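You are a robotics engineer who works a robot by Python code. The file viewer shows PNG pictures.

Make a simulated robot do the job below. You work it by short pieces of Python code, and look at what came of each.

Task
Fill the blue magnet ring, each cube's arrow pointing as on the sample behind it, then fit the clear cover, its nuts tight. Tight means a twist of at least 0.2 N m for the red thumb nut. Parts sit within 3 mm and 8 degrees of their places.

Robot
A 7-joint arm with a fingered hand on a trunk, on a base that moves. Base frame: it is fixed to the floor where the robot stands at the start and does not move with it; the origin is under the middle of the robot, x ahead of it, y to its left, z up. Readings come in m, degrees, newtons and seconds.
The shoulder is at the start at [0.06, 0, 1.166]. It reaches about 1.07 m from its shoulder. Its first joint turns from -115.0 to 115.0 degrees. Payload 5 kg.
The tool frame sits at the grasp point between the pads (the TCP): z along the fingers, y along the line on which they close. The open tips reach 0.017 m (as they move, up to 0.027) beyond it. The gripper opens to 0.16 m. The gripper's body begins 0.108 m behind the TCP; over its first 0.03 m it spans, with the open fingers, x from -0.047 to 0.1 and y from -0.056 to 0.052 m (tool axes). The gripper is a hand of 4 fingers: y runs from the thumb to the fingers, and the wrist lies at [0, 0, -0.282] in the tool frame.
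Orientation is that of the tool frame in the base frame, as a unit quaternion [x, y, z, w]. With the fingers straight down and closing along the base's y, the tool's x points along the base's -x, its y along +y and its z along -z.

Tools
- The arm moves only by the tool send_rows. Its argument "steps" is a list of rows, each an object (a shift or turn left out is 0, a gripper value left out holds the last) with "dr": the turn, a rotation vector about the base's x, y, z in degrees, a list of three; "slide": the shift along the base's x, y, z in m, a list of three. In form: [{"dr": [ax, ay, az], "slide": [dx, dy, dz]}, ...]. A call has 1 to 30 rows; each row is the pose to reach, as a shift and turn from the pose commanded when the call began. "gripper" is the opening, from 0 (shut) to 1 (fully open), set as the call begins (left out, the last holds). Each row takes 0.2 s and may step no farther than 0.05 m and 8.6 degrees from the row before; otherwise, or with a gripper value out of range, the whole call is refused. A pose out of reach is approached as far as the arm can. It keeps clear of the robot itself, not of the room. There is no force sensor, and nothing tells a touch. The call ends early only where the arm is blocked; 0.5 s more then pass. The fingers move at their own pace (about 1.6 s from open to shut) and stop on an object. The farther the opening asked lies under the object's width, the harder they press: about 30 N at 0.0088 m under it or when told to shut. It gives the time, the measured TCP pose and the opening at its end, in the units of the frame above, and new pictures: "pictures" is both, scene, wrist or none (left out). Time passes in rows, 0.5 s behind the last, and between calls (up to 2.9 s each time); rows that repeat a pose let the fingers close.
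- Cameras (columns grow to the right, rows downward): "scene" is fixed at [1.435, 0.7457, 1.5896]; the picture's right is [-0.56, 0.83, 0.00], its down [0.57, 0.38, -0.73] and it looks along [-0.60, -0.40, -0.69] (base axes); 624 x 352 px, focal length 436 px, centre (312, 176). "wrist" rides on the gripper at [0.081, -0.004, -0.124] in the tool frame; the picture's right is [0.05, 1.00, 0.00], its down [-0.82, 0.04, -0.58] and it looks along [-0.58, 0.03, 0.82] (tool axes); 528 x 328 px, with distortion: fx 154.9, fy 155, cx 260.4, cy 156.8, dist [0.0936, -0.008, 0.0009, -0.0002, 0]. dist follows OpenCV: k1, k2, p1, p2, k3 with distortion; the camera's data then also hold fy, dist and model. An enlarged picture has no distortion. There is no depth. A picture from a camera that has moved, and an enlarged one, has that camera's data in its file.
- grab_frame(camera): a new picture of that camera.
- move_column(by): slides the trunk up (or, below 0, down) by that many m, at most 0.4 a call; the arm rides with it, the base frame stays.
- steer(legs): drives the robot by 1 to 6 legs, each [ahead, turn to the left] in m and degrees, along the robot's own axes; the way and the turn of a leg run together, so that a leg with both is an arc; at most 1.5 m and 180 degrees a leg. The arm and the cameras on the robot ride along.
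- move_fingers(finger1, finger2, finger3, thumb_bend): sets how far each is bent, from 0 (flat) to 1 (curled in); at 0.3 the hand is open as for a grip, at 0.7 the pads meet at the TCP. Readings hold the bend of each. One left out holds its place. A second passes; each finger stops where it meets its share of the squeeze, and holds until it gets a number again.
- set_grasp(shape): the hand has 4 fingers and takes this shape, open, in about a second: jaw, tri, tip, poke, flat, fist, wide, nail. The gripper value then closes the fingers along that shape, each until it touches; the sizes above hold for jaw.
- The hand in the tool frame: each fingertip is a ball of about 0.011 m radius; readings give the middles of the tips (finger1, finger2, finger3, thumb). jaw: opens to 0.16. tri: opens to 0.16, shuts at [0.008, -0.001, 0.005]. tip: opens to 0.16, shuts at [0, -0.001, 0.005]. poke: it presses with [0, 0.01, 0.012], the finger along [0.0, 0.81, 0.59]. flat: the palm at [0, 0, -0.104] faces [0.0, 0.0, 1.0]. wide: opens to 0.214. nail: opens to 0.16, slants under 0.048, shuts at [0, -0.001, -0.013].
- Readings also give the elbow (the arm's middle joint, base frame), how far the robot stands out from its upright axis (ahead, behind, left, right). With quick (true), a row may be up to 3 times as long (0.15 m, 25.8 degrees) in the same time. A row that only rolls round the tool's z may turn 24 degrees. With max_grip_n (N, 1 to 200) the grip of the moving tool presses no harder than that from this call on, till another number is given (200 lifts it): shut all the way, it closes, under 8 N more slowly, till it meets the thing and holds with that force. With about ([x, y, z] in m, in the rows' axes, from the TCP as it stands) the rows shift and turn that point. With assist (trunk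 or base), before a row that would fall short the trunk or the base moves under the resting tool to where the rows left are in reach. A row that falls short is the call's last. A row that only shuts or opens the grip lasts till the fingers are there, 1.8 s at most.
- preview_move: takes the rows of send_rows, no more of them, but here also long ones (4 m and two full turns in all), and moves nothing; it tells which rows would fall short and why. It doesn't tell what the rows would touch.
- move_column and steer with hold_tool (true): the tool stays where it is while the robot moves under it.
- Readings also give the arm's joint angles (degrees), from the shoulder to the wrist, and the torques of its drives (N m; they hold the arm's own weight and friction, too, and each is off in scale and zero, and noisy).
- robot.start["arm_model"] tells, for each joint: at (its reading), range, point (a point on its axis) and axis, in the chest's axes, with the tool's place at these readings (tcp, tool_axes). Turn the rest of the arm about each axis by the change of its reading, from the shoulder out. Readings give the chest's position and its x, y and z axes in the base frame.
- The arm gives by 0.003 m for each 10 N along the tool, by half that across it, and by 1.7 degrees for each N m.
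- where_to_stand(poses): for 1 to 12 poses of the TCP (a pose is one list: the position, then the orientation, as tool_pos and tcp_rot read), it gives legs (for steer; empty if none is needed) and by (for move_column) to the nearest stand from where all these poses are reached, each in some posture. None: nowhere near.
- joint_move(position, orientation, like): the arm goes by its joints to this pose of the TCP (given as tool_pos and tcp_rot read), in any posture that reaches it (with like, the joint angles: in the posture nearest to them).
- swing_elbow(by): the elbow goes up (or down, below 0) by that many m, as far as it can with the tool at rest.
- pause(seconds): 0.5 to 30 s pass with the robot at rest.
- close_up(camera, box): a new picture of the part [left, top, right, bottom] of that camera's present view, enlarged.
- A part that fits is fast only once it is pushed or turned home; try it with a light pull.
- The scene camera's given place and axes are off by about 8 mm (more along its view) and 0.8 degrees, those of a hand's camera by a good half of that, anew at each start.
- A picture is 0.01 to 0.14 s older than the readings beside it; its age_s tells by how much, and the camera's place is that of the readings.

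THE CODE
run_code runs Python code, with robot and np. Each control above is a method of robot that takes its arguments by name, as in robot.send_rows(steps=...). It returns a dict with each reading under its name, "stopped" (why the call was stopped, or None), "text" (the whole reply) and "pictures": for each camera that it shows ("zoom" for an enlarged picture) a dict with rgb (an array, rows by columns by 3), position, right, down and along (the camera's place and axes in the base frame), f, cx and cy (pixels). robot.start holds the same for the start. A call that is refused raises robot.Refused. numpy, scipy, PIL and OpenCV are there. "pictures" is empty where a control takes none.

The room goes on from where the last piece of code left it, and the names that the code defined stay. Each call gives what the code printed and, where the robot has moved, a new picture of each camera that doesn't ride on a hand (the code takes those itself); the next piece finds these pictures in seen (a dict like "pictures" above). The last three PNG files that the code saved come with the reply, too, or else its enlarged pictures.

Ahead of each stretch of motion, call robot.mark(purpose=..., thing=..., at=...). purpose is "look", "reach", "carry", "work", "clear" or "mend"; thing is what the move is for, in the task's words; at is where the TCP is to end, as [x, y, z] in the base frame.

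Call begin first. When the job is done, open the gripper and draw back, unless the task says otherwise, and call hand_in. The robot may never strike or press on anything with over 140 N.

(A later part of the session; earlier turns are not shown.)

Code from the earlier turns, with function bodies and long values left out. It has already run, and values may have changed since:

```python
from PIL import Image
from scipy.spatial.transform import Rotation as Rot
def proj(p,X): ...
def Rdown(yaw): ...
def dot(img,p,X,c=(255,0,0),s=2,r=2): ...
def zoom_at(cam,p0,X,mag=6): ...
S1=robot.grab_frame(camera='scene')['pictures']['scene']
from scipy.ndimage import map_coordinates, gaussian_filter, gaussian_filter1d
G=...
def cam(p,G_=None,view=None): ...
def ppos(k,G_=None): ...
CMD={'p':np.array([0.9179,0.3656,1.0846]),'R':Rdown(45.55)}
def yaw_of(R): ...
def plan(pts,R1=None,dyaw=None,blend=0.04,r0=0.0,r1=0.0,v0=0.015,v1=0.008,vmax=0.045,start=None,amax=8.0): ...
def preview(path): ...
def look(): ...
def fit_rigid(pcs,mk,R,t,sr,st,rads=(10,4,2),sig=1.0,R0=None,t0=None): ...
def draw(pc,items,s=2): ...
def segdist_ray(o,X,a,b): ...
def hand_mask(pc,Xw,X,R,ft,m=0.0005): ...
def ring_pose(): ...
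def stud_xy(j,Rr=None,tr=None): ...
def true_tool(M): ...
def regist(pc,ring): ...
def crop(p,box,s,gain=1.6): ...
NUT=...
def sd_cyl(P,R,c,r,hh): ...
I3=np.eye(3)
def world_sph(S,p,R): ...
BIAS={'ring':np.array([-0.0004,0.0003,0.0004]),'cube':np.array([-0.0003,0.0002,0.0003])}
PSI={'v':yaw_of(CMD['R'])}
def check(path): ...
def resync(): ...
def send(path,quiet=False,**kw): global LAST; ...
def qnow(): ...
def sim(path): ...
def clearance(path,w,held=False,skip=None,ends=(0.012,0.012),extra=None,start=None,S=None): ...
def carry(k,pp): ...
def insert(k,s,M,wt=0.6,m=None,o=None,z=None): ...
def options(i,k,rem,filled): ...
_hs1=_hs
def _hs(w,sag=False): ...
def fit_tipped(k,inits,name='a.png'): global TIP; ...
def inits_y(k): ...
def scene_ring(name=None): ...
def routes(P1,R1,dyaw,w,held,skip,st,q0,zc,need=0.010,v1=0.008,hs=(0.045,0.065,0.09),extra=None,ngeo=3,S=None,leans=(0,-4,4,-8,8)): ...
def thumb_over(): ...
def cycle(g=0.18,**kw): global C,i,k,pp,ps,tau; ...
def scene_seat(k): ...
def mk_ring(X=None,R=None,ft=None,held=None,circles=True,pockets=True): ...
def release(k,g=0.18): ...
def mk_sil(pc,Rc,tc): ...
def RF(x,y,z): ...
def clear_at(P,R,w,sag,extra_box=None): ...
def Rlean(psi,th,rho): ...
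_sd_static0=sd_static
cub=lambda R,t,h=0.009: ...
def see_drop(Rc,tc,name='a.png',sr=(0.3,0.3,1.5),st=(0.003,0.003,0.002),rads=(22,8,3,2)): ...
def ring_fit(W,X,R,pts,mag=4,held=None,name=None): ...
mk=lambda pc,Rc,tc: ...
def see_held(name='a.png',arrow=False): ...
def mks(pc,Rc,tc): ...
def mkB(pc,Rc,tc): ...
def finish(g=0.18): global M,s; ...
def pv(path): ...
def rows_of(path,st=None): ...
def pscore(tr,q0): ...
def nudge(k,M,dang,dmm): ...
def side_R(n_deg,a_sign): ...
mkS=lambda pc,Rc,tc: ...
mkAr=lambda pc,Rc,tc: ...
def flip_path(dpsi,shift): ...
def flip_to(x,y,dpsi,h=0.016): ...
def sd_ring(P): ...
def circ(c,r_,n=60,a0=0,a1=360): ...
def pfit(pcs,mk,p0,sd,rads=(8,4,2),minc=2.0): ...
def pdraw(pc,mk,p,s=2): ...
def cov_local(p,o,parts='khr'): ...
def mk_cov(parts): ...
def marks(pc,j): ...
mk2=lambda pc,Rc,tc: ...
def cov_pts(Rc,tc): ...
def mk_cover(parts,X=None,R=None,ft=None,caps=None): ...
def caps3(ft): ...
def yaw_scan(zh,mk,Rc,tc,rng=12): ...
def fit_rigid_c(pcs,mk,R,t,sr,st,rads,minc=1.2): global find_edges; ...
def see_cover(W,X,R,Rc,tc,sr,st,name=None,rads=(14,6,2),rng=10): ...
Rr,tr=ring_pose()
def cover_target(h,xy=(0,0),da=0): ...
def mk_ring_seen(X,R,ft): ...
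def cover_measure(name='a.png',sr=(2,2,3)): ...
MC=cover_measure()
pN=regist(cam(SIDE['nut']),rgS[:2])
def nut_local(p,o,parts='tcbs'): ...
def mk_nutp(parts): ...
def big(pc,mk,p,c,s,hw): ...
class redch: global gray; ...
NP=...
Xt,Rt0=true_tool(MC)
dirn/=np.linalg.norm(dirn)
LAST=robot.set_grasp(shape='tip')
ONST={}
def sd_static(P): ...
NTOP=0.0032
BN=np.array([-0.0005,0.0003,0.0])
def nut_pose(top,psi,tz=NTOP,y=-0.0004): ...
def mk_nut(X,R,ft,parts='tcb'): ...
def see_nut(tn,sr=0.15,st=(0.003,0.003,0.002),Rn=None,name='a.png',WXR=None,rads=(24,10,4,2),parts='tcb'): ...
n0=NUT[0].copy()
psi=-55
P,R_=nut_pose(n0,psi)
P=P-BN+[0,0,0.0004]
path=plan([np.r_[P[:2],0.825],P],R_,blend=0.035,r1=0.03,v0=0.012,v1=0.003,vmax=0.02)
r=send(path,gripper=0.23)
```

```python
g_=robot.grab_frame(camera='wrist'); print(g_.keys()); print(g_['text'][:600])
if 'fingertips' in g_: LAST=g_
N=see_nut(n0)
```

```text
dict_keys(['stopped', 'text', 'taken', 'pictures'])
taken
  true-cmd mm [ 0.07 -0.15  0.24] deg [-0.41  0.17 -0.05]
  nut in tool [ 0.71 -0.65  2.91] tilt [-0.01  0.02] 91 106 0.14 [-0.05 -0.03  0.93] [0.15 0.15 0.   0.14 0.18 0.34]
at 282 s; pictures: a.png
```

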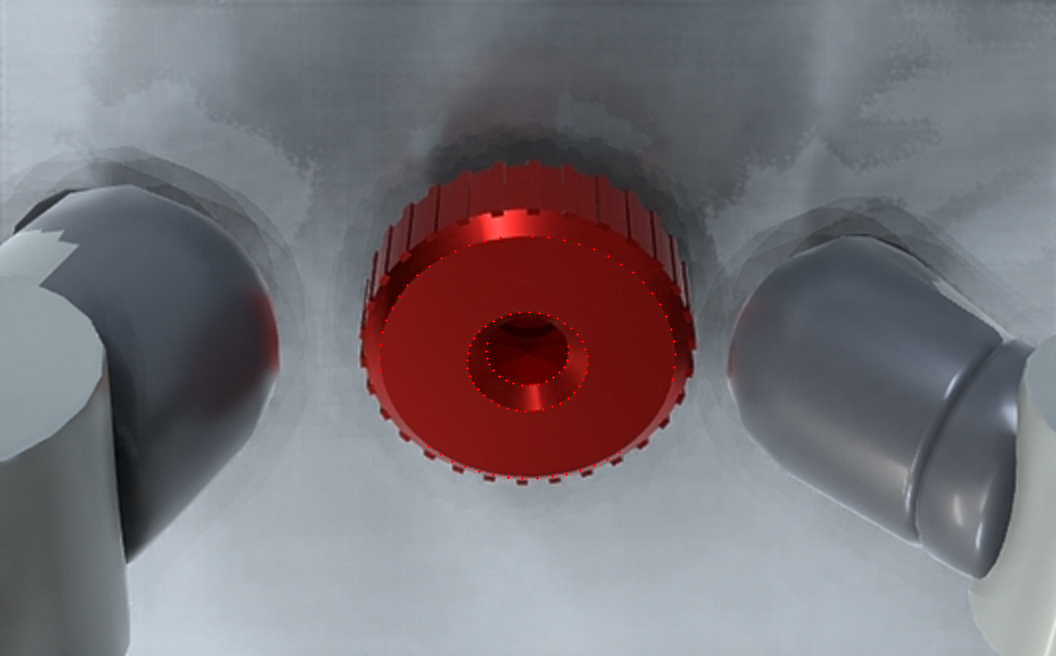

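```python
r=send([(CMD['p'],CMD['R'])],gripper=0.0,max_grip_n=7); print(r['fingertips'],r['bend'],r['joint torques'])
N=see_nut(N['tn'],sr=3,st=(0.003,0.003,0.001),parts='tcbse')
```

```text
t=283.4 n=1 at [0.7869 0.1456 0.7596] yaw -55.0 err mm [ 0.7 -0.4  0. ] deg [-0.36  0.06 -0.13] w=0.0232 q=[52.7, 76.7, 16.1, 128.7, 43.2, -33.9, -60.6] chest z 1.3474
[[0.0302, 0.1125, -0.0046], [0.0003, 0.019, 0.0063], [-0.0302, 0.1119, -0.0054], [-0.0001, -0.0245, 0.0042]] [0.13, 0.66, 0.12, 0.63] [2.48, -24.27, 6.15, 4.45, -0.31, 0.06, -0.29]
  true-cmd mm [-0.46  0.34 -1.59] deg [-0.42  0.1  -0.03]
  nut in tool [ 1.16 -2.31  1.62] tilt [0.56 1.54] 96 139 0.31 [-2.15 -0.08 -0.53] [0.53 0.6  0.   0.2  0.27 0.49]
at 283 s; pictures: scene, a.png
```

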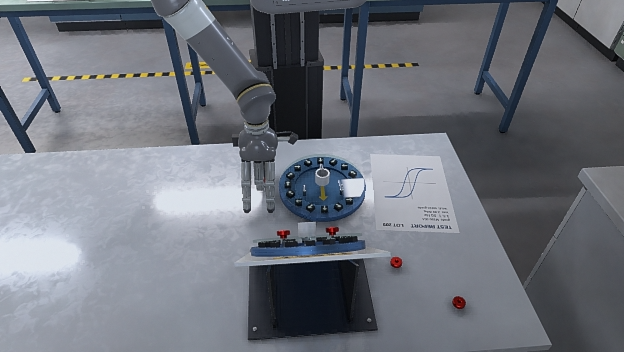

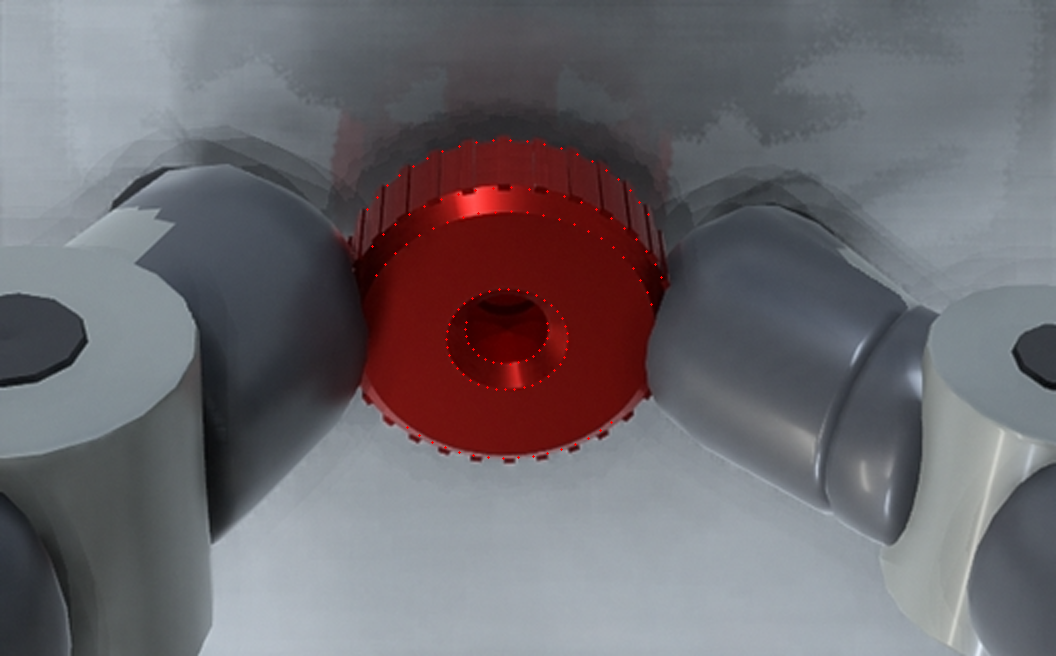

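```python
with redch():
    q,inf=pfit([pN],mk_nutp('se'),NP,dict(hh=0.001,ht=0.0005,rn=0.0004),rads=(5,3,2)); print({k_:round(float(q[k_]),5) for k_ in ('hh','ht','rn')},inf); NP.update({k_:q[k_] for k_ in ('hh','ht','rn')})
N=see_nut(N['tn'],sr=3,st=(0.003,0.003,0.001),parts='tcbse',WXR=(N['W'],N['X'],N['R']),rads=(6,3,2),name=None)
HN=dict(R=N['R'].inv().as_matrix()@N['Rn'],t=N['R'].inv().apply(N['tn']-N['X']))
BETA=[(G['ra']+a+180+180)%360-180 for a in (60,180,-60)]; MID=[BETA[0],BETA[1],BETA[2]-180]; print(MID)
def cl(P,R_,w,sag,skip=()):
    S=_hs1(w,sag) if sag else _hs(w,False); Q,r_=world_sph(S,P,R_); d=sd_static(Q)
    return {k_:round(float((v-r_).min())*1000,1) for k_,v in d.items() if (v-r_).min()<0.005 and k_ not in skip}
for h in (0.043,0.0313):
  for d_ in (60,55,50,45,0,-30,-45,-50,-55,-60):
    P,R_=nut_pose(stud_xy(2)+[0,0,h],MID[2]+d_); print(h,d_,cl(P,R_,0.034,False,('cover',)),cl(P,R_,0.023,True,('cover',)))
```

```text
{'hh': 0.008, 'ht': 0.00125, 'rn': 0.0137} {'n': 28, 'of': 46, 'med': 0.21, 'sd': {'hh': 0.00021, 'ht': 0.0001, 'rn': 7e-05}}
  nut in tool [ 0.96 -2.3   1.93] tilt [0.86 1.76] 100 138 0.3 [ 0.12 -0.17 -0.31] [0.62 0.54 0.   0.19 0.26 0.48]
[np.float64(-83.81798539783125), np.float64(36.18201460216869), np.float64(-23.81798539783125)]
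0.043 60 {'knob': 1.5} {'knob': 2.1}
0.043 55 {'knob': 3.3} {'knob': 3.7}
0.043 50 {} {}
0.043 45 {} {'stud0': 2.3}
0.043 0 {} {}
0.043 -30 {} {}
0.043 -45 {} {}
0.043 -50 {} {}
0.043 -55 {'knob': 4.6} {}
0.043 -60 {'knob': 2.2} {}
0.0313 60 {'knob': -7.3} {'knob': -5.8}
0.0313 55 {'knob': -3.5} {'knob': -2.6}
0.0313 50 {'knob': 0.5} {'stud0': -1.4, 'knob': 0.7}
0.0313 45 {'knob': 4.6} {'stud0': -9.0, 'knob': 4.2}
0.0313 0 {} {}
0.0313 -30 {} {}
0.0313 -45 {'knob': 3.6} {'knob': 4.1}
0.0313 -50 {'knob': 0.5} {'knob': 1.5}
0.0313 -55 {'knob': -2.3} {'knob': -0.8}
0.0313 -60 {'knob': -4.7} {'knob': -2.8}
at 283 s; pictures: 1159_zoom.png
```

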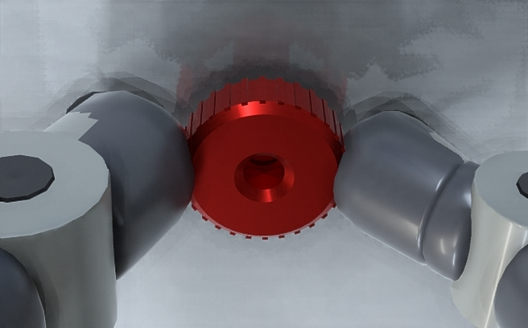

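```python
def nut_target(j,hb,psi,xy=(0,0)):
    """tool pose for the held nut level, its underside hb over the ring's top, at stud j"""
    n=HN['R'][:,2]; R0=Rdown(psi); v=R0.apply(n); ax=np.cross(v,[0,0,1]); R_=Rot.from_rotvec(ax/max(np.linalg.norm(ax),1e-9)*np.arcsin(min(1,np.linalg.norm(ax))))*R0
    return stud_xy(j)+np.r_[xy,hb+NP['H']]-R_.apply(HN['t']),R_
EXN=lambda:np.array([np.r_[HN['t']+HN['R']@[0.007*np.cos(a),0.007*np.sin(a),-0.005],0.007] for a in np.arange(6)*np.pi/3]+[np.r_[HN['t']+HN['R']@[0,0,-0.0095],0.007]])
j=2; psi=MID[j]+30; P,R_=nut_pose(stud_xy(j)+[0,0,0.0313],psi); print(cl(P,R_,0.023,True,('cover',)))
def nut_carry(j,psi,need=0.008):
    P,R_=nut_target(j,0.0315,psi); P=P-BIAS['ring']; zc=LAST['chest position'][2]
    oo=routes(P,R_,psi-PSI['v'],0.023,True,None,dict(CMD),qnow(),zc,need=need,extra=EXN(),hs=(0.045,0.055,0.07),v1=0.006); o=oo[0]
    print('  route',len(o['path']),o['q'].round(0),o['d'],o['lean'],o['c'],o['bad']); return o
o=nut_carry(j,psi); print(((np.array([p for p,_ in o['path']])-tr)@Rr*1000).round(0))
```

```text
{}
  route 12 [ 21.  66.  12. 130.  36. -21. -91.] (0.045, None, 0, 0) 0 (0.0143, 'table', 0) 0
[[ -24. -167.   22.]
 [ -24. -167.   46.]
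 [ -21. -160.   62.]
 [ -14. -147.   67.]
 [  -8. -133.   69.]
 [  -1. -119.   69.]
 [   5. -106.   69.]
 [  12.  -91.   69.]
 [  20.  -74.   69.]
 [  28.  -58.   66.]
 [  31.  -49.   57.]
 [  31.  -49.   49.]]
at 283 s; pictures: none, as the robot has not moved
```

```python
def ring_cov(W,X,R,j,ft,nut=None):
    """ring pose from the cubes' arrows seen through the cover"""
    ks=[]; base=mk_ring(X,R,ft); c=ring_pose()[1]
    def mk(pc,Rr_,tr_):
        P,T,N_,pol=base(pc,Rr_,tr_)[:4]; o=np.array(pc['position']); Pw=P@Rr_.T+tr_
        m=segdist_ray(o,Pw,c+[0,0,0.018],c+[0,0,0.044])>0.024
        for jj in range(3): m&=segdist_ray(o,Pw,stud_xy(jj)+[0,0,0.0],stud_xy(jj)+[0,0,0.042 if jj==j else 0.028])>(0.016 if (jj==j or jj in ONST) else 0.006)
        return P[m],T[m],N_[m],pol[m]
    pw=cam(W); P=mk(pw,*ring_pose())[0]; Pw=P@ring_pose()[0].T+c; u=proj(pw,Pw); vis=(u[:,0]>30)&(u[:,0]<500)&(u[:,1]>25)&(u[:,1]<290)
    sc=[(vis&(np.linalg.norm(Pw-ppos(k_),axis=1)<0.017)).sum()/np.linalg.norm(ppos(k_)-np.array(pw['position'])) for k_ in range(16)]
    for k_ in np.argsort(sc)[::-1]:
        if sc[k_]>0 and all(min((k_-q)%16,(q-k_)%16)>=2 for q in ks) and len(ks)<4: ks.append(k_)
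    zs=[cam(zoom_at('wrist',pw,ppos(k_)+[0,0,0.01],4)) for k_ in ks]
    Rr_,tr_,inf=fit_rigid(zs,mk,*ring_pose(),[0.12,0.12,0.3],[0.002]*3,rads=(12,4,2),sig=2); print('  ring',ks,inf['n'],inf['of'],inf['med'],inf['x'],inf['sd'][2:])
    return Rr_,tr_
def nut_measure(j,name='a.png',held=True,tn=None,sr=2):
    W,X,R=look(); ft=LAST['fingertips']; rg=ring_cov(W,X,R,j,ft)
    if held: Rn,tn=R.as_matrix()@HN['R'],X+R.apply(HN['t'])
    else: Rn=I3; tn=stud_xy(j,*rg)+[0,0,tn]
    N=see_nut(tn,sr=sr,st=(0.0015,0.0015,0.0015),Rn=Rn,name=None,WXR=(W,X,R),parts='tcbse',rads=(16,8,4,2))
    e=(N['tn']-stud_xy(j,*rg))*1000; eb=(N['tn']-N['Rn'][:,2]*NP['H']-stud_xy(j,*rg))*1000; Xt,Rt0=true_tool(dict(ring=rg,X=X,R=R))
    print('  nut top vs stud',e.round(2),'bottom',eb.round(2),'| track err',((Xt-CMD['p'])*1000).round(2),np.degrees((Rt0*CMD['R'].inv()).as_rotvec()).round(2))
    if name:
        im=draw(N['z'],[(mk_nut(X,R,ft,'tcbse'),N['Rn'],N['tn'])],1); dot(im,N['z'],circ(stud_xy(j,*rg)+[0,0,0.0275],0.002,16)[0],(0,255,0),s=1,r=0)
        zs=zoom_at('scene',cam(S1),stud_xy(j)+[0,0,0.03],6); Image.fromarray(np.hstack([im,crop(zs,(230,94,394,258),2,1.3)])).save(name)
    N.update(ring=rg,e=e,eb=eb,err=Xt-CMD['p']); return N
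check(o['path']); robot.mark(purpose='carry',thing='red thumb nut onto its stud',at=[float(v) for v in o['path'][-1][0]-[0,0,0.008]])
r=send(o['path']); PSI['v']=psi; print(r['fingertips'],r['bend'],r['joint torques']); assert r['width']>0.018
N=nut_measure(j)
```

```text
t=286.2 n=12 at [0.7621 0.2731 0.805 ] yaw 6.2 err mm [-0.4 -0.6 -1.9] deg [-0.42 -0.3  -0.34] w=0.0228 q=[20.2, 65.9, 11.2, 130.2, 35.9, -21.0, -90.0] chest z 1.3452
[[0.0299, 0.0958, 0.0055], [0.0002, 0.0197, 0.0057], [-0.0297, 0.0938, 0.0046], [-0.0001, -0.0245, 0.0042]] [0.26, 0.66, 0.27, 0.63] [2.65, -25.21, 4.91, 3.25, -0.41, 0.12, -0.26]
  true-cmd mm [-1.13 -0.92 -1.22] deg [-0.28 -0.13 -0.27]
  ring [np.int64(10), np.int64(12), np.int64(3), np.int64(1)] 543 547 0.23 [ 0.06  0.1  -0.02  0.2  -0.02  0.78] [0.04 0.06 0.06 0.06]
  nut in tool [ 0.69 -2.05  2.47] tilt [0.58 0.7 ] 113 138 0.1 [ 0.23  0.29 -0.54] [0.52 0.47 0.   0.28 0.06 0.43]
  nut top vs stud [-0.19 -0.79 44.89] bottom [-0.35 -0.99 29.09] | track err [-1.4  -0.83 -1.88] [-0.34 -0.23 -0.25]
at 286 s; pictures: scene, a.png
```

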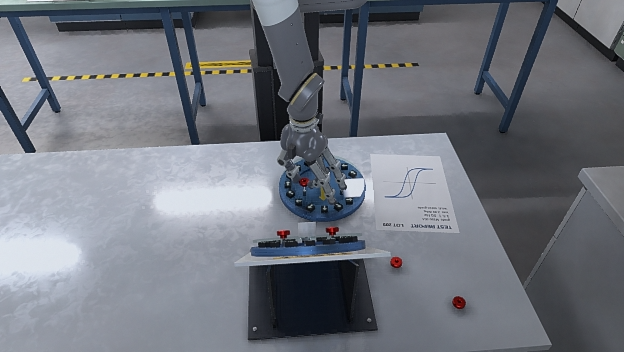

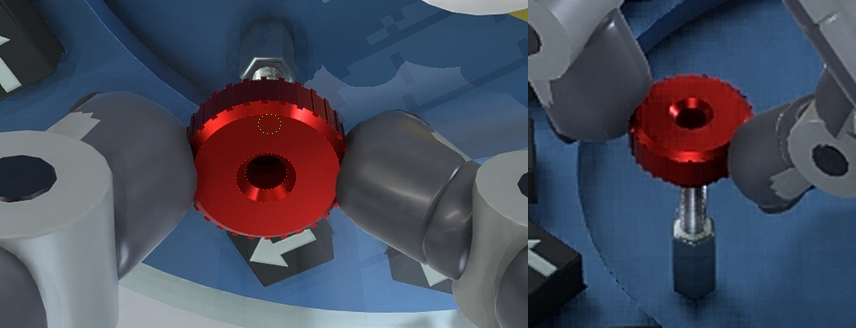

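```python
def nut_measure(j,name='a.png',held=True,tn=None,sr=2,prev=None,rads=(16,8,4,2)):
    W,X,R=prev or look(); ft=LAST['fingertips']; rg=ring_cov(W,X,R,j,ft); Xt,Rt0=true_tool(dict(ring=rg,X=X,R=R))
    if held: Rn,tn=Rt0.as_matrix()@HN['R'],Xt+Rt0.apply(HN['t'])
    else: Rn=I3; tn=stud_xy(j)+[0,0,tn]
    z=regist(cam(zoom_at('wrist',cam(W),tn-[0,0,0.004],6)),rg); zs=cam(zoom_at('scene',cam(S1),stud_xy(j)+[0,0,0.03],6)); mkw=mk_nut(Xt,Rt0,ft,'tcbse'); mks_=mk_nut(Xt,Rt0,ft,'tc')
    mk=lambda pc,Rn,tn:(mks_ if pc is zs else mkw)(pc,Rn,tn)
    with redch():
        R1,t1,i1=fit_rigid([z],mk,Rn,tn,[sr,sr,0.001],[0.0015,0.0015,0.002],rads=rads)
        Rn,tn,inf=fit_rigid([z,zs],mk,R1,t1,[sr,sr,0.001],[0.0015]*3,rads=(3,3,2))
    e=(tn-stud_xy(j))*1000; eb=e-Rn[:,2]*NP['H']*1000; tt=Rt0.inv().apply(tn-Xt)
    print('  nut top vs stud',e.round(2),'(wrist only',((t1-stud_xy(j))*1000).round(2),') bottom',eb.round(2),'tilt',np.degrees(Rn[:2,2]).round(1),inf['n'],inf['of'],inf['med'],'| in tool',(tt*1000).round(2),'| track err',((Xt-CMD['p'])*1000).round(2),np.degrees((Rt0*CMD['R'].inv()).as_rotvec()).round(2))
    if name:
        im=draw(z,[(mk,Rn,tn)],1); dot(im,z,circ(stud_xy(j)+[0,0,0.0275],0.002,16)[0],(0,255,0),s=1,r=0)
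        Image.fromarray(np.hstack([im,draw(zs,[(lambda *a:[np.zeros((0,3))],Rn,tn),(mk,Rn,tn)],2)[188:516,460:788]])).save(name)
    return dict(W=W,X=X,R=R,Xt=Xt,Rt=Rt0,z=z,zs=zs,Rn=Rn,tn=tn,inf=inf,ring=rg,e=e,eb=eb,err=Xt-CMD['p'],tt=tt)
def upd(N): HN.update(R=N['Rt'].inv().as_matrix()@N['Rn'],t=N['tt'])
N=nut_measure(j,prev=(N['W'],N['X'],N['R']),name=None); upd(N)
b=0.3*BIAS['ring']+0.7*N['err']; path=[]
for h in (0.0285,0.0268,0.025):
    P,R_=nut_target(j,h,psi); path.append((P-b,R_))
r=send(path); print(r['fingertips'],r['joint torques']); N=nut_measure(j)
```

```text
ring [np.int64(10), np.int64(12), np.int64(3), np.int64(1)] 544 547 0.24 [ 0.06  0.1  -0.02  0.19 -0.02  0.78] [0.04 0.06 0.06 0.06]
  nut top vs stud [-0.46 -0.77 45.22] (wrist only [-0.23 -0.73 44.86] ) bottom [-0.64 -1.01 29.43] tilt [0.7 0.9] 183 216 0.17 | in tool [ 0.89 -2.05  2.13] | track err [-1.39 -0.83 -1.89] [-0.34 -0.23 -0.25]
t=287.2 n=3 at [0.7624 0.2735 0.8001] yaw 6.2 err mm [ 0.  -0.1 -2.2] deg [-0.21 -0.19 -0.34] w=0.0228 q=[21.2, 67.1, 11.9, 130.1, 35.3, -23.4, -89.0] chest z 1.3451
[[0.0299, 0.0958, 0.0055], [0.0002, 0.0197, 0.0057], [-0.0297, 0.0938, 0.0046], [-0.0001, -0.0245, 0.0042]] [1.92, -25.13, 4.51, 2.65, -0.29, 0.21, -0.38]
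  true-cmd mm [-1.63 -0.39 -2.6 ] deg [-0.21 -0.26 -0.2 ]
  ring [np.int64(10), np.int64(12), np.int64(3), np.int64(1)] 513 518 0.2 [ 0.04  0.    0.05 -0.89  0.01 -0.51] [0.04 0.06 0.07 0.06]
  nut top vs stud [ 0.54  0.06 39.96] (wrist only [ 0.74  0.1  39.67] ) bottom [ 0.64 -0.01 24.16] tilt [-0.3  0.3] 187 216 0.18 | in tool [ 0.84 -2.08  2.23] | track err [-0.76 -0.42 -2.07] [-0.25 -0.26 -0.25]
at 287 s; pictures: scene, a.png
```

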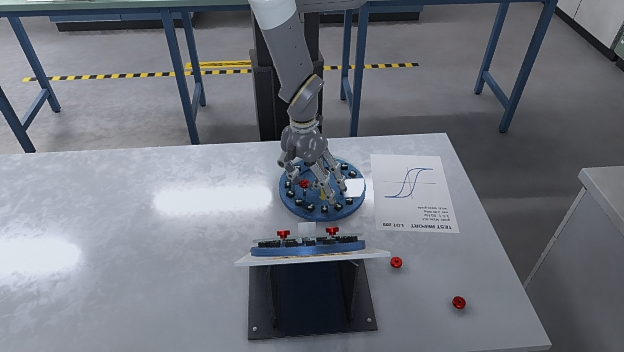

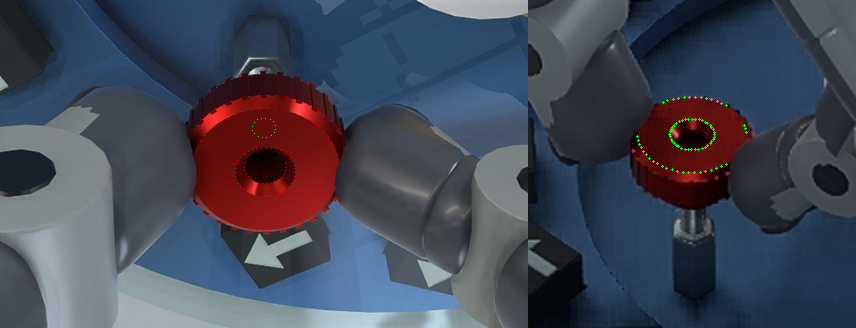

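```python
P0=CMD['p'].copy(); r=send([(P0+[-0.0003,0,-d_],CMD['R']) for d_ in (0.002,0.004)]); print(r['fingertips'],r['joint torques']); N=nut_measure(j)
```

```text
t=288.0 n=2 at [0.7621 0.2735 0.7961] yaw 6.2 err mm [-0.6 -0.7 -1.1] deg [-0.21 -0.19 -0.34] w=0.0227 q=[21.1, 67.6, 11.9, 129.7, 35.2, -23.5, -88.9] chest z 1.3451
[[0.0299, 0.0958, 0.0055], [0.0002, 0.0194, 0.0055], [-0.0297, 0.0938, 0.0046], [-0.0001, -0.0245, 0.0042]] [2.43, -25.07, 4.99, 2.5, -0.5, 0.0, -0.27]
  true-cmd mm [-0.23 -0.11 -0.92] deg [-0.27 -0.26 -0.26]
  ring [np.int64(10), np.int64(12), np.int64(3), np.int64(1)] 500 507 0.2 [ 0.02 -0.01 -0.02  0.07  0.04 -0.12] [0.04 0.06 0.06 0.06]
  nut top vs stud [ 0.76  0.3  37.27] (wrist only [ 1.04  0.36 36.87] ) bottom [ 0.03  0.07 21.49] tilt [2.7 0.9] 183 214 0.18 | in tool [ 0.8  -2.14  2.18] | track err [-0.29 -0.12 -0.81] [-0.29 -0.25 -0.24]
at 288 s; pictures: scene, a.png
```

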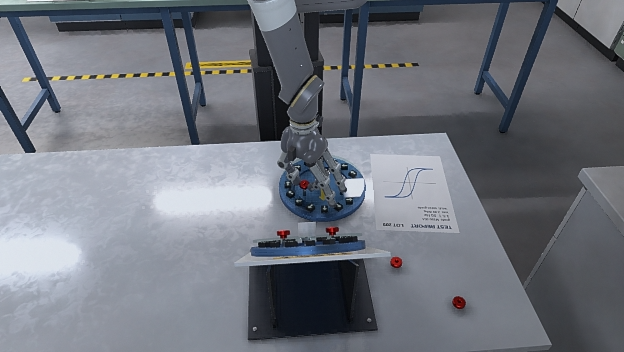

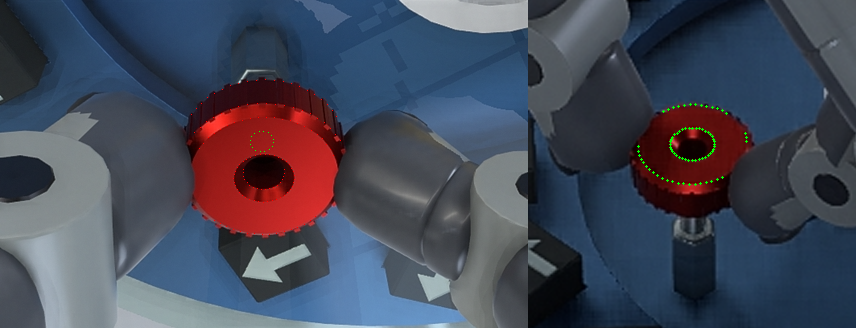

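```python
P0=CMD['p'].copy(); r=send([(P0+[-0.0009,-0.0003,-d_],CMD['R']) for d_ in (0.0015,0.0035)]); print(r['fingertips'],r['joint torques']); N=nut_measure(j)
```

```text
t=288.8 n=2 at [0.7612 0.2732 0.7926] yaw 6.2 err mm [-0.5 -1.   0.5] deg [-0.21 -0.19 -0.34] w=0.0226 q=[21.0, 68.0, 11.9, 129.5, 35.2, -23.8, -88.6] chest z 1.3452
[[0.0299, 0.0958, 0.0055], [0.0002, 0.0194, 0.0055], [-0.0297, 0.0938, 0.0046], [0.0002, -0.0259, 0.0039]] [1.25, -24.28, 6.32, 2.86, -0.51, 0.48, -0.25]
  true-cmd mm [0.06 1.24 0.43] deg [-0.31 -0.3  -0.25]
  ring [np.int64(10), np.int64(12), np.int64(3), np.int64(1)] 496 502 0.21 [0.   0.02 0.02 0.35 0.95 0.06] [0.04 0.06 0.06 0.06]
  nut top vs stud [ 0.08  0.   35.65] (wrist only [ 0.18  0.02 35.51] ) bottom [-0.04 -0.03 19.85] tilt [0.4 0.1] 190 222 0.17 | in tool [ 0.59 -2.55  1.48] | track err [-0.32  0.28  0.38] [-0.31 -0.31 -0.26]
at 289 s; pictures: scene, a.png
```

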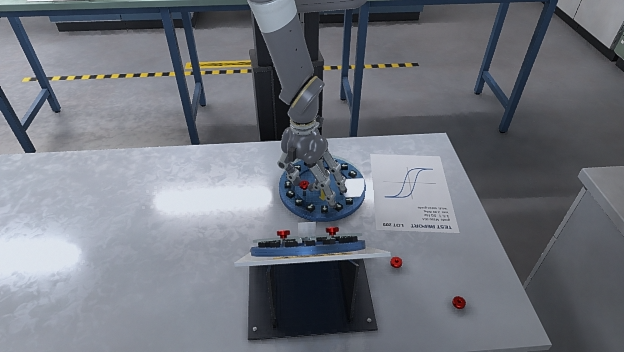

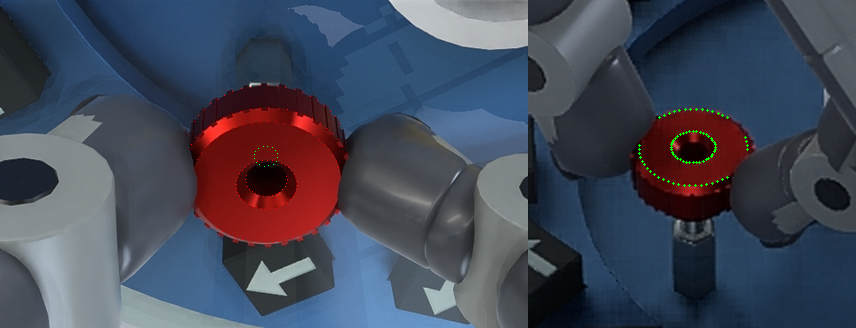

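```python
def turn_path(j,dpsi,dz=0.0,step=15,axis=None):
    c=stud_xy(j) if axis is None else axis; n=int(np.ceil(abs(dpsi)/step)); out=[]
    for t in np.arange(1,n+1)/n:
        D=Rot.from_euler('z',dpsi*t,degrees=True); out.append((c+D.apply(CMD['p']-c)+[0,0,dz*t],D*CMD['R']))
    return out
def rib_phase(N):
    """angle of the ribs (30 to the turn) in the base frame, from the wrist zoom"""
    a=np.radians(np.arange(0,360,0.5)); Nn=np.c_[np.cos(a),np.sin(a),0*a]; z=N['z']; o=np.array(z['position'])-N['tn']; f=(Nn@o)/np.linalg.norm(o[:2])
    g=gaussian_filter(z['rgb'].astype(float),(0.6,0.6,0)); g=g[...,0]-g[...,1]; out={}
    P=N['tn']+(Nn*(NP['rn']+0.00005)+[0,0,-0.0013])@N['Rn'].T; u=proj(z,P); v=map_coordinates(g,[u[:,1],u[:,0]],order=1); m=(f<-0.7)
    v=v-gaussian_filter1d(v,16,mode='wrap')
    for n_ in (28,30,32): c=(v[m]*np.exp(1j*n_*a[m])).mean(); out[n_]=(round(float(np.degrees(np.angle(c))/n_),2),round(float(abs(c)),1))
    return out
print(rib_phase(N)); N0=N
path=turn_path(j,-77,dz=-0.0003,axis=stud_xy(j)-N['err']*[1,1,0]*0.5-BIAS['ring']*0.5); print(preview(path)[:60],sim(path).round(0))
robot.mark(purpose='work',thing='red thumb nut: screw it down',at=[float(v) for v in path[-1][0]])
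r=send(path,quick=True); PSI['v']=psi-77; print(r['fingertips'],r['joint torques']); upd(N); N=nut_measure(j); print(rib_phase(N))
```

```text
{28: (-3.1, 12.7), 30: (-3.59, 14.0), 32: (-4.14, 11.6)}
every row is in reach
fingertips at the last pose, as now be [ 38.  74.  26. 130.  60. -40. -38.]
t=290.7 n=6 at [0.7636 0.2712 0.7923] yaw -70.8 err mm [-1.  -0.5  0.1] deg [-0.23  0.17 -0.38] w=0.0224 q=[37.9, 74.3, 26.1, 129.4, 59.6, -39.7, -38.3] chest z 1.3475
[[0.0299, 0.0958, 0.0055], [0.0002, 0.0194, 0.0055], [-0.0297, 0.0938, 0.0046], [0.0002, -0.0259, 0.0039]] [1.88, -23.03, 8.21, 3.94, -0.21, 0.11, -0.24]
  true-cmd mm [-0.8   0.72  0.6 ] deg [-0.14  0.13 -0.2 ]
  ring [np.int64(0), np.int64(7), np.int64(9), np.int64(12)] 469 517 0.2 [-0.02  0.01 -0.01 -0.27  0.58  0.45] [0.03 0.06 0.05 0.07]
  nut top vs stud [ 0.06  0.02 35.54] (wrist only [ 0.05  0.03 35.55] ) bottom [ 0.08  0.04 19.74] tilt [-0.1 -0.1] 107 141 0.14 | in tool [ 0.5  -2.5   1.06] | track err [-0.53  0.13  0.15] [-0.12  0.12 -0.2 ]
{28: (4.55, 14.3), 30: (-0.35, 23.6), 32: (-4.65, 15.9)}
at 291 s; pictures: scene, a.png
```

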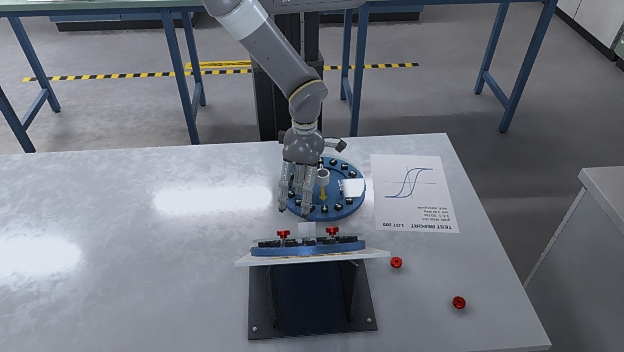

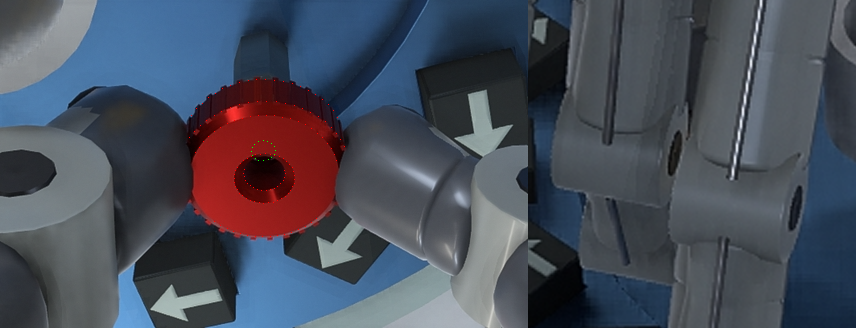

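```python
def grip_pose(j,h,psi,tz=0.003):
    R_=Rdown(psi); return stud_xy(j)+[0,0,h]-R_.apply([0,-0.0008,tz])-BS,R_
def sweep(j,psi1,h1,tz=0.003,step=16):
    """rows from the commanded pose to the grip pose at yaw psi1, round the stud"""
    P1,R1=grip_pose(j,h1,psi1,tz); dpsi=psi1-PSI['v']; n=int(np.ceil(abs(dpsi)/step)); c=stud_xy(j)-BS; out=[]
    D1=Rot.from_euler('z',-dpsi,degrees=True); Pb=c+D1.apply(P1-c); Rb=D1*R1; rv=(Rb*CMD['R'].inv()).as_rotvec()
    for t in np.arange(1,n+1)/n:
        D=Rot.from_euler('z',dpsi*t,degrees=True); out.append((c+D.apply(CMD['p']+(Pb-CMD['p'])*t-c),D*Rot.from_rotvec(rv*t)*CMD['R']))
    return out
BS=np.array([-0.0006,0.0001,-0.0003])
r=send([(CMD['p'],CMD['R'])],gripper=0.21,max_grip_n=200); print(r['fingertips'],r['bend'])
N=nut_measure(j,held=False,tn=0.0355,sr=0.5); print(rib_phase(N))
for d_ in (44,47,50):
    P,R_=grip_pose(j,0.0355,MID[j]+d_); print(d_,cl(P+BS,R_,0.034,False,('cover',)))
```

```text
t=292.0 n=1 at [0.7636 0.2712 0.7923] yaw -70.8 err mm [-1.3 -1.   0. ] deg [-0.23  0.17 -0.22] w=0.0337 q=[37.9, 74.4, 26.0, 129.3, 59.6, -39.7, -38.3] chest z 1.3475
[[0.03, 0.1184, -0.0095], [-0.0001, 0.0271, 0.0049], [-0.03, 0.1199, -0.011], [-0.0001, -0.0305, 0.0043]] [0.07, 0.62, 0.06, 0.62]
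  true-cmd mm [-1.51  0.09 -0.98] deg [-0.1   0.16 -0.09]
  ring [np.int64(0), np.int64(7), np.int64(9), np.int64(12)] 444 495 0.22 [ 0.03  0.07  0.04 -1.07 -0.16 -0.27] [0.03 0.06 0.05 0.07]
  nut top vs stud [ 0.04  0.   35.52] (wrist only [ 0.05 -0.01 35.5 ] ) bottom [ 0.05  0.05 19.72] tilt [-0.  -0.2] 126 152 0.14 | in tool [ 0.4  -2.56  0.29] | track err [-0.5   0.23 -0.63] [-0.12  0.09 -0.13]
{28: (0.38, 13.4), 30: (-4.34, 23.4), 32: (2.81, 16.6)}
44 {}
47 {'knob': 3.8}
50 {'knob': 1.5}
at 292 s; pictures: scene, a.png
```

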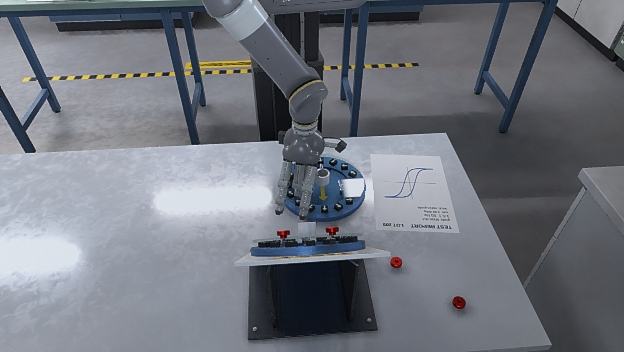

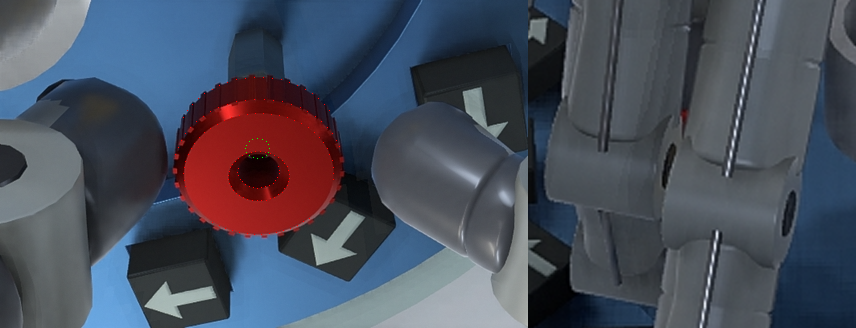

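```python
path=sweep(j,MID[j]+48,0.0355,step=20); r=send(path,quick=True); PSI['v']=MID[j]+48; print(r['fingertips'],r['bend'])
N=nut_measure(j,held=False,tn=0.0355,sr=0.3); print(rib_phase(N))
```

```text
t=293.6 n=5 at [0.7607 0.2716 0.7945] yaw 24.2 err mm [-0.9 -0.4  0.6] deg [-0.06 -0.25  0.19] w=0.0339 q=[15.0, 66.9, 7.9, 129.2, 30.6, -20.3, -100.1] chest z 1.3472
[[0.0303, 0.1246, -0.0151], [-0.0001, 0.0271, 0.0049], [-0.0297, 0.1245, -0.0141], [-0.0001, -0.0305, 0.0043]] [0.02, 0.62, 0.01, 0.62]
  true-cmd mm [-1.33  0.44  1.3 ] deg [-0.06 -0.23  0.27]
  ring [np.int64(11), np.int64(5), np.int64(15), np.int64(2)] 424 446 0.19 [-0.01 -0.05 -0.    0.06 -0.1   0.77] [0.04 0.04 0.05 0.06]
  nut top vs stud [ 0.07 -0.05 35.39] (wrist only [ 0.11 -0.02 35.31] ) bottom [ 0.02 -0.07 19.59] tilt [0.2 0.1] 210 244 0.14 | in tool [-0.53 -1.58  3.89] | track err [-1.35  0.54  0.48] [-0.05 -0.18  0.28]
{28: (6.12, 17.9), 30: (-4.44, 30.6), 32: (-2.36, 21.6)}
at 294 s; pictures: scene, a.png
```

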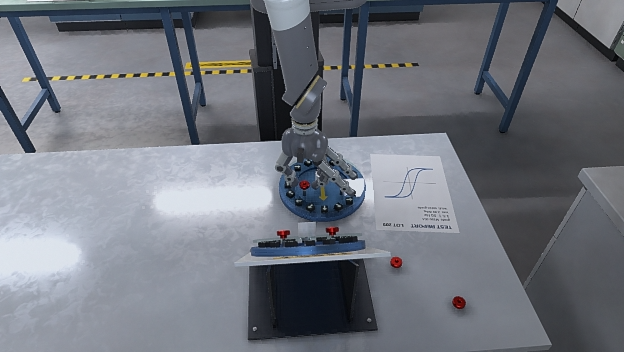

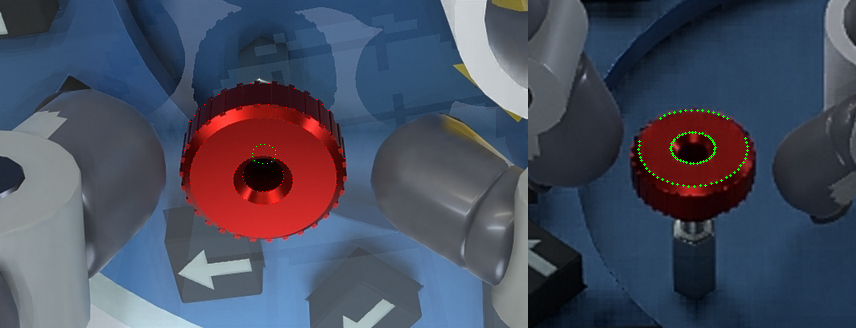

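```python
h=0.0354; path=[(CMD['p'],CMD['R'])]+sweep(j,MID[j]-48,h-0.0003,step=20); t0=LAST['time']
r=send(path,quick=True,gripper=0.145); PSI['v']=MID[j]-48; print(r['time']-t0,r['fingertips'],r['bend'],r['joint torques'])
N=nut_measure(j,held=False,tn=h-0.0003,sr=0.3); print(rib_phase(N))
```

```text
t=295.5 n=6 at [0.7618 0.2711 0.7941] yaw -71.8 err mm [ 0.4 -1.1  0.3] deg [-0.41  0.02 -0.11] w=0.024 q=[37.2, 72.9, 25.6, 129.0, 62.8, -36.5, -41.1] chest z 1.3455
1.8999999999999773 [[0.0307, 0.1009, 0.002], [-0.0004, 0.0211, 0.006], [-0.0295, 0.1013, 0.0006], [0.0002, -0.025, 0.0042]] [0.22, 0.65, 0.21, 0.64] [2.64, -24.61, 8.86, 3.58, -0.52, 0.16, -0.23]
  true-cmd mm [-0.51 -0.41  0.72] deg [-0.48 -0.05 -0.24]
  ring [np.int64(0), np.int64(7), np.int64(9), np.int64(12)] 488 528 0.2 [-0.05 -0.04  0.02 -0.31  0.03  0.06] [0.03 0.06 0.05 0.07]
  nut top vs stud [ 0.08 -0.08 35.13] (wrist only [ 0.08 -0.06 35.15] ) bottom [ 0.07 -0.07 19.33] tilt [ 0. -0.] 115 142 0.1 | in tool [ 0.62 -0.95  3.87] | track err [-0.18 -0.5   0.6 ] [-0.43 -0.02 -0.26]
{28: (-3.28, 13.3), 30: (4.08, 22.8), 32: (-0.76, 16.4)}
at 295 s; pictures: scene, a.png
```

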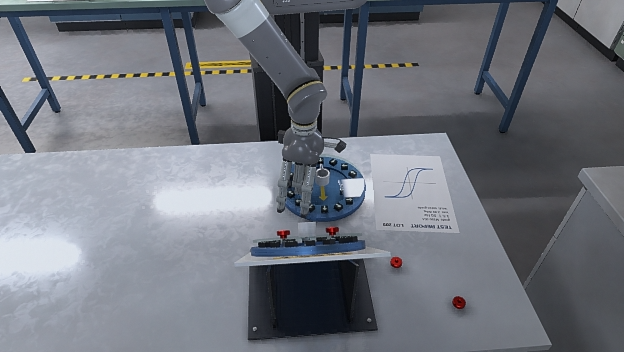

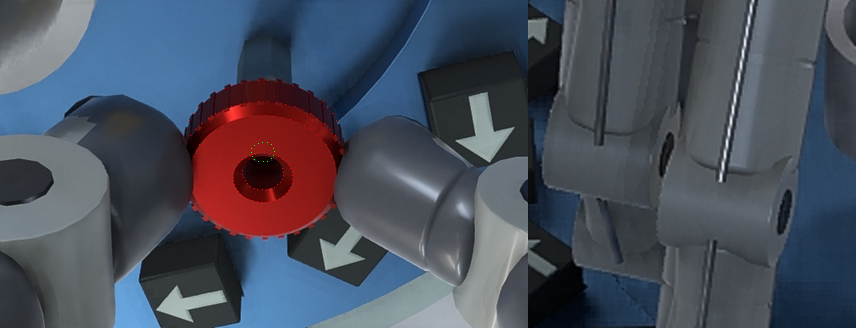

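```python
import io, contextlib
def quiet_measure(j,h,name=None):
    with contextlib.redirect_stdout(io.StringIO()): N=nut_measure(j,held=False,tn=h,sr=0.3,name=name)
    N['ph']=rib_phase(N)[30]; return N
STK=[]
def stroke(j,h,a0=48,a1=-48,g=0.135,tz=0.0033,drop=0.00037,look_mid=True,step=20):
    global BS
    r=send([(CMD['p'],CMD['R'])]+sweep(j,MID[j]+a0,h,tz,step=step),quick=True,gripper=0.21,quiet=True); PSI['v']=MID[j]+a0
    N0=quiet_measure(j,h); assert N0['inf']['med']<0.4 and np.abs(N0['e'][:2]).max()<0.8,(N0['e'],N0['inf']); h=N0['tn'][2]-tr[2]; f0=r['bend']
    r=send([(CMD['p'],CMD['R'])]+sweep(j,MID[j]+a1,h-drop,tz,step=step),quick=True,gripper=g,quiet=True); PSI['v']=MID[j]+a1
    N1=quiet_measure(j,h-drop,'a.png'); BS=0.8*BS+0.1*(N0['err']+N1['err'])
    slip=(N1['ph'][0]-N0['ph'][0]-(a1-a0)+6)%12-6; back=(N0['ph'][0]-STK[-1]['ph'][0]+6)%12-6 if STK else 0; STK.append(N1)
    print(f"t={r['time']} h {h*1000:.2f} -> {N1['e'][2]:.2f} slip%12 {slip:.1f} back {back:.1f} tool0 {(N0['tt']*1000).round(1)} tool1 {(N1['tt']*1000).round(1)} spare {f0[0]},{r['bend'][0]} w {r['width']} tq7 {r['joint torques'][6]} yaw err {np.degrees((N1['Rt']*CMD['R'].inv()).as_rotvec())[2]:.2f} q {np.round(r['joint angles'])}")
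    return N1['tn'][2]-tr[2]
N['ph']=rib_phase(N)[30]; STK.append(N); h=0.03513
for n_ in range(3): h=stroke(j,h)
```

```text
t=300.0 h 35.17 -> 34.80 slip%12 2.1 back 0.0 tool0 [ 0.  -1.9  4.5] tool1 [-0.5 -1.   3.7] spare 0.02,0.25 w 0.0244 tq7 -0.33 yaw err -0.47 q [ 37.  73.  26. 128.  63. -36. -41.]
t=304.4 h 34.91 -> 34.67 slip%12 4.7 back 0.1 tool0 [-0.7 -0.9  3.9] tool1 [-0.4 -0.7  2.7] spare 0.01,0.25 w 0.0227 tq7 -0.22 yaw err -0.59 q [ 38.  73.  26. 129.  64. -37. -42.]
t=309.0 h 34.63 -> 34.39 slip%12 -5.7 back -0.1 tool0 [ 0.2 -0.7  4. ] tool1 [ 0.4 -0.7  3. ] spare 0.01,0.23 w 0.0224 tq7 -0.25 yaw err -0.50 q [ 38.  73.  26. 129.  64. -37. -42.]
at 309 s; pictures: scene, a.png
```

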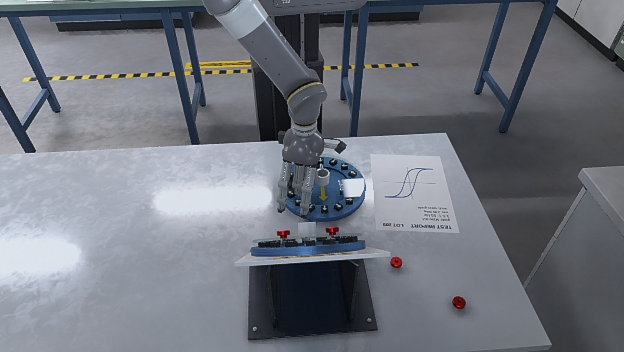

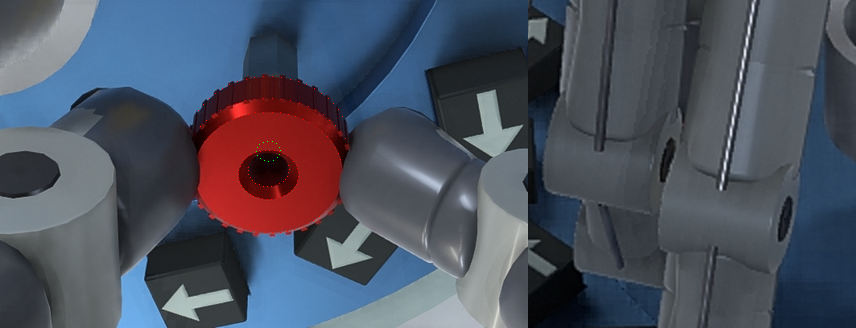

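```python
BS2={0:BS+[0,0,0.0006],1:BS-[0,0,0.0002]}
def stroke(j,h,a0=48,a1=-48,g=0.135,tz=0.0033,drop=0.00026,step=20,kw={}):
    global BS
    BS=BS2[0]; r=send([(CMD['p'],CMD['R'])]+sweep(j,MID[j]+a0,h,tz,step=24.1),quick=True,gripper=0.21,max_grip_n=200,quiet=True); PSI['v']=MID[j]+a0
    N0=quiet_measure(j,h); assert N0['inf']['med']<0.4 and np.abs(N0['e'][:2]).max()<0.8,(N0['e'],N0['inf']); h=N0['tn'][2]-tr[2]; f0=r['bend']; BS2[0]=0.7*BS2[0]+0.3*N0['err']
    BS=BS2[1]; r=send([(CMD['p'],CMD['R'])]+sweep(j,MID[j]+a1,h-drop,tz,step=step),quick=True,gripper=g,quiet=True,**kw); PSI['v']=MID[j]+a1
    N1=quiet_measure(j,h-drop,'a.png'); BS2[1]=0.8*BS2[1]+0.2*N1['err']
    slip=(N1['ph'][0]-N0['ph'][0]-(a1-a0)+6)%12-6; back=(N0['ph'][0]-STK[-1]['ph'][0]+6)%12-6 if STK else 0; STK.append(N1); N1['h0']=h
    print(f"t={r['time']} h {h*1000:.2f} -> {N1['e'][2]:.2f} slip%12 {slip:.1f} back {back:.1f} tool0 {(N0['tt']*1000).round(1)} tool1 {(N1['tt']*1000).round(1)} spare {f0[0]},{r['bend'][0]} w {r['width']} tq7 {r['joint torques'][6]} yaw err {np.degrees((N1['Rt']*CMD['R'].inv()).as_rotvec())[2]:.2f} q {np.round(r['joint angles'])}")
    return N1['tn'][2]-tr[2]
for n_ in range(8):
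    h=stroke(j,h,a0=47.5,a1=-47.5)
    if h<0.0322 or (len(STK)>3 and 'h0' in STK[-2] and STK[-2]['h0']-STK[-1]['h0']<0.00008): break
```

```text
t=313.2 h 34.39 -> 34.15 slip%12 -5.5 back -0.0 tool0 [-1.  -0.7  2.4] tool1 [-0.2 -1.1  3. ] spare 0.02,0.24 w 0.0224 tq7 -0.28 yaw err -0.33 q [ 38.  74.  26. 129.  63. -37. -43.]
t=317.7 h 34.15 -> 33.88 slip%12 -2.9 back 0.1 tool0 [ 0.  -0.3  2.9] tool1 [ 0.1 -0.3  3.7] spare 0.01,0.19 w 0.022 tq7 -0.27 yaw err -0.10 q [ 39.  74.  27. 129.  64. -38. -43.]
t=321.7 h 33.92 -> 33.97 slip%12 5.2 back 0.0 tool0 [ 0.1 -1.1  3.6] tool1 [ 1.  -0.3  3.6] spare 0.02,0.02 w 0.0216 tq7 -0.25 yaw err -0.27 q [ 39.  74.  27. 129.  64. -39. -43.]
t=325.8 h 33.82 -> 33.49 slip%12 4.0 back -0.0 tool0 [-0.3 -1.2  3.3] tool1 [-0.6 -1.1  3.2] spare 0.02,0.26 w 0.0244 tq7 -0.32 yaw err -0.31 q [ 39.  74.  27. 129.  64. -39. -44.]
t=330.0 h 33.54 -> 33.07 slip%12 3.2 back -0.1 tool0 [ 0.3 -0.5  2.6] tool1 [ 0.5 -1.5  2.9] spare 0.01,0.27 w 0.0246 tq7 -0.3 yaw err -0.41 q [ 40.  75.  27. 128.  65. -39. -44.]
t=334.2 h 33.30 -> 32.87 slip%12 1.0 back 0.1 tool0 [-0.5 -0.9  3.4] tool1 [-0.4 -1.3  3.9] spare 0.04,0.27 w 0.0237 tq7 -0.26 yaw err -0.38 q [ 40.  74.  28. 129.  65. -39. -44.]
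t=338.5 h 33.02 -> 32.59 slip%12 -0.2 back 0.0 tool0 [ 0.4 -0.2  3.8] tool1 [-0.2 -0.7  3.3] spare 0.01,0.23 w 0.0234 tq7 -0.25 yaw err -0.39 q [ 41.  75.  28. 129.  66. -40. -45.]
t=342.7 h 32.76 -> 32.54 slip%12 0.4 back 0.0 tool0 [ 0.9 -1.8  3. ] tool1 [ 0.1 -1.   3.1] spare 0.02,0.24 w 0.0238 tq7 -0.3 yaw err -0.63 q [ 41.  75.  29. 129.  66. -41. -45.]
at 343 s; pictures: scene, a.png
```

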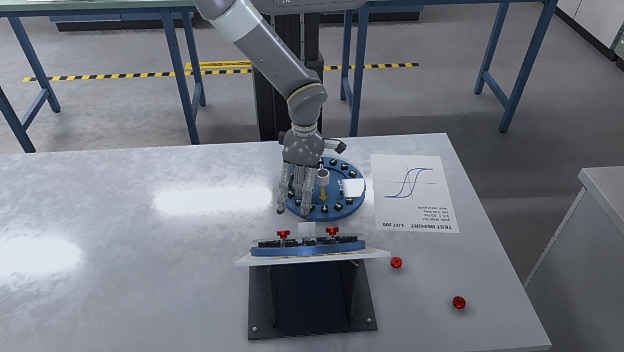

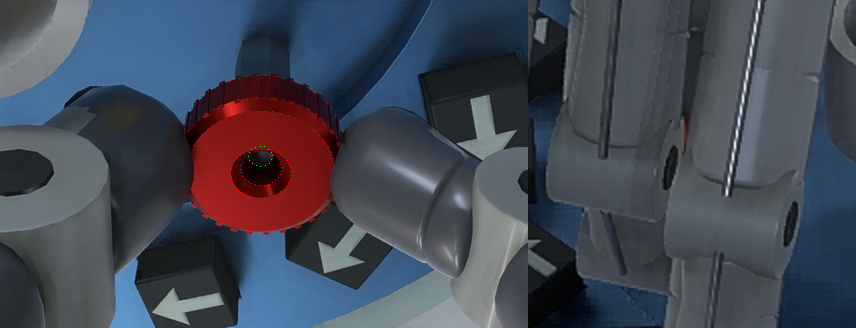

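```python
for n_ in range(6):
    h=stroke(j,h,a0=47,a1=-47,g=0.125,tz=0.0036)
    if abs(LAST['joint torques'][6]+0.27)>0.12 or (STK[-2]['h0']-STK[-1]['h0']<0.00008): break
print(LAST['fingertips'],LAST['joint torques'])
```

```text
t=347.1 h 32.48 -> 32.06 slip%12 1.2 back -0.0 tool0 [-0.2 -0.9  3.2] tool1 [-0.5 -0.6  3.2] spare 0.03,0.16 w 0.0227 tq7 -0.31 yaw err -0.22 q [ 41.  75.  29. 129.  66. -40. -46.]
t=351.5 h 32.24 -> 31.87 slip%12 1.4 back 0.1 tool0 [-0.2 -1.7  2.4] tool1 [-0.2 -1.1  3.8] spare 0.03,0.21 w 0.0237 tq7 -0.28 yaw err -0.51 q [ 42.  76.  29. 128.  66. -41. -46.]
t=355.7 h 31.94 -> 31.80 slip%12 3.0 back 0.1 tool0 [-0.2 -1.2  2.6] tool1 [-0.1 -0.7  2.5] spare 0.02,0.25 w 0.0218 tq7 -0.28 yaw err -0.42 q [ 42.  76.  29. 128.  66. -41. -46.]
t=359.9 h 31.67 -> 31.37 slip%12 -2.3 back -0.0 tool0 [-1.2 -0.7  4.3] tool1 [ 0.4 -0.5  4.1] spare 0.03,0.25 w 0.0229 tq7 -0.25 yaw err -0.27 q [ 43.  76.  29. 129.  65. -42. -46.]
t=364.4 h 31.58 -> 31.10 slip%12 -5.0 back 0.1 tool0 [-0.2  0.5  2.9] tool1 [0.6 0.1 4.3] spare 0.02,0.23 w 0.023 tq7 -0.3 yaw err -0.17 q [ 43.  77.  30. 129.  66. -43. -46.]
t=368.6 h 31.54 -> 31.12 slip%12 -2.8 back 0.3 tool0 [ 0.7 -0.8  3.1] tool1 [-0.6 -0.8  4.2] spare 0.02,0.17 w 0.0218 tq7 -0.29 yaw err -0.08 q [ 43.  76.  30. 129.  66. -43. -47.]
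[[0.0291, 0.106, -0.0011], [0.0002, 0.0212, 0.0055], [-0.0296, 0.0973, 0.0038], [0.0007, -0.0236, 0.004]] [2.33, -24.41, 9.67, 3.06, -0.52, 0.2, -0.29]
at 369 s; pictures: scene, a.png
```

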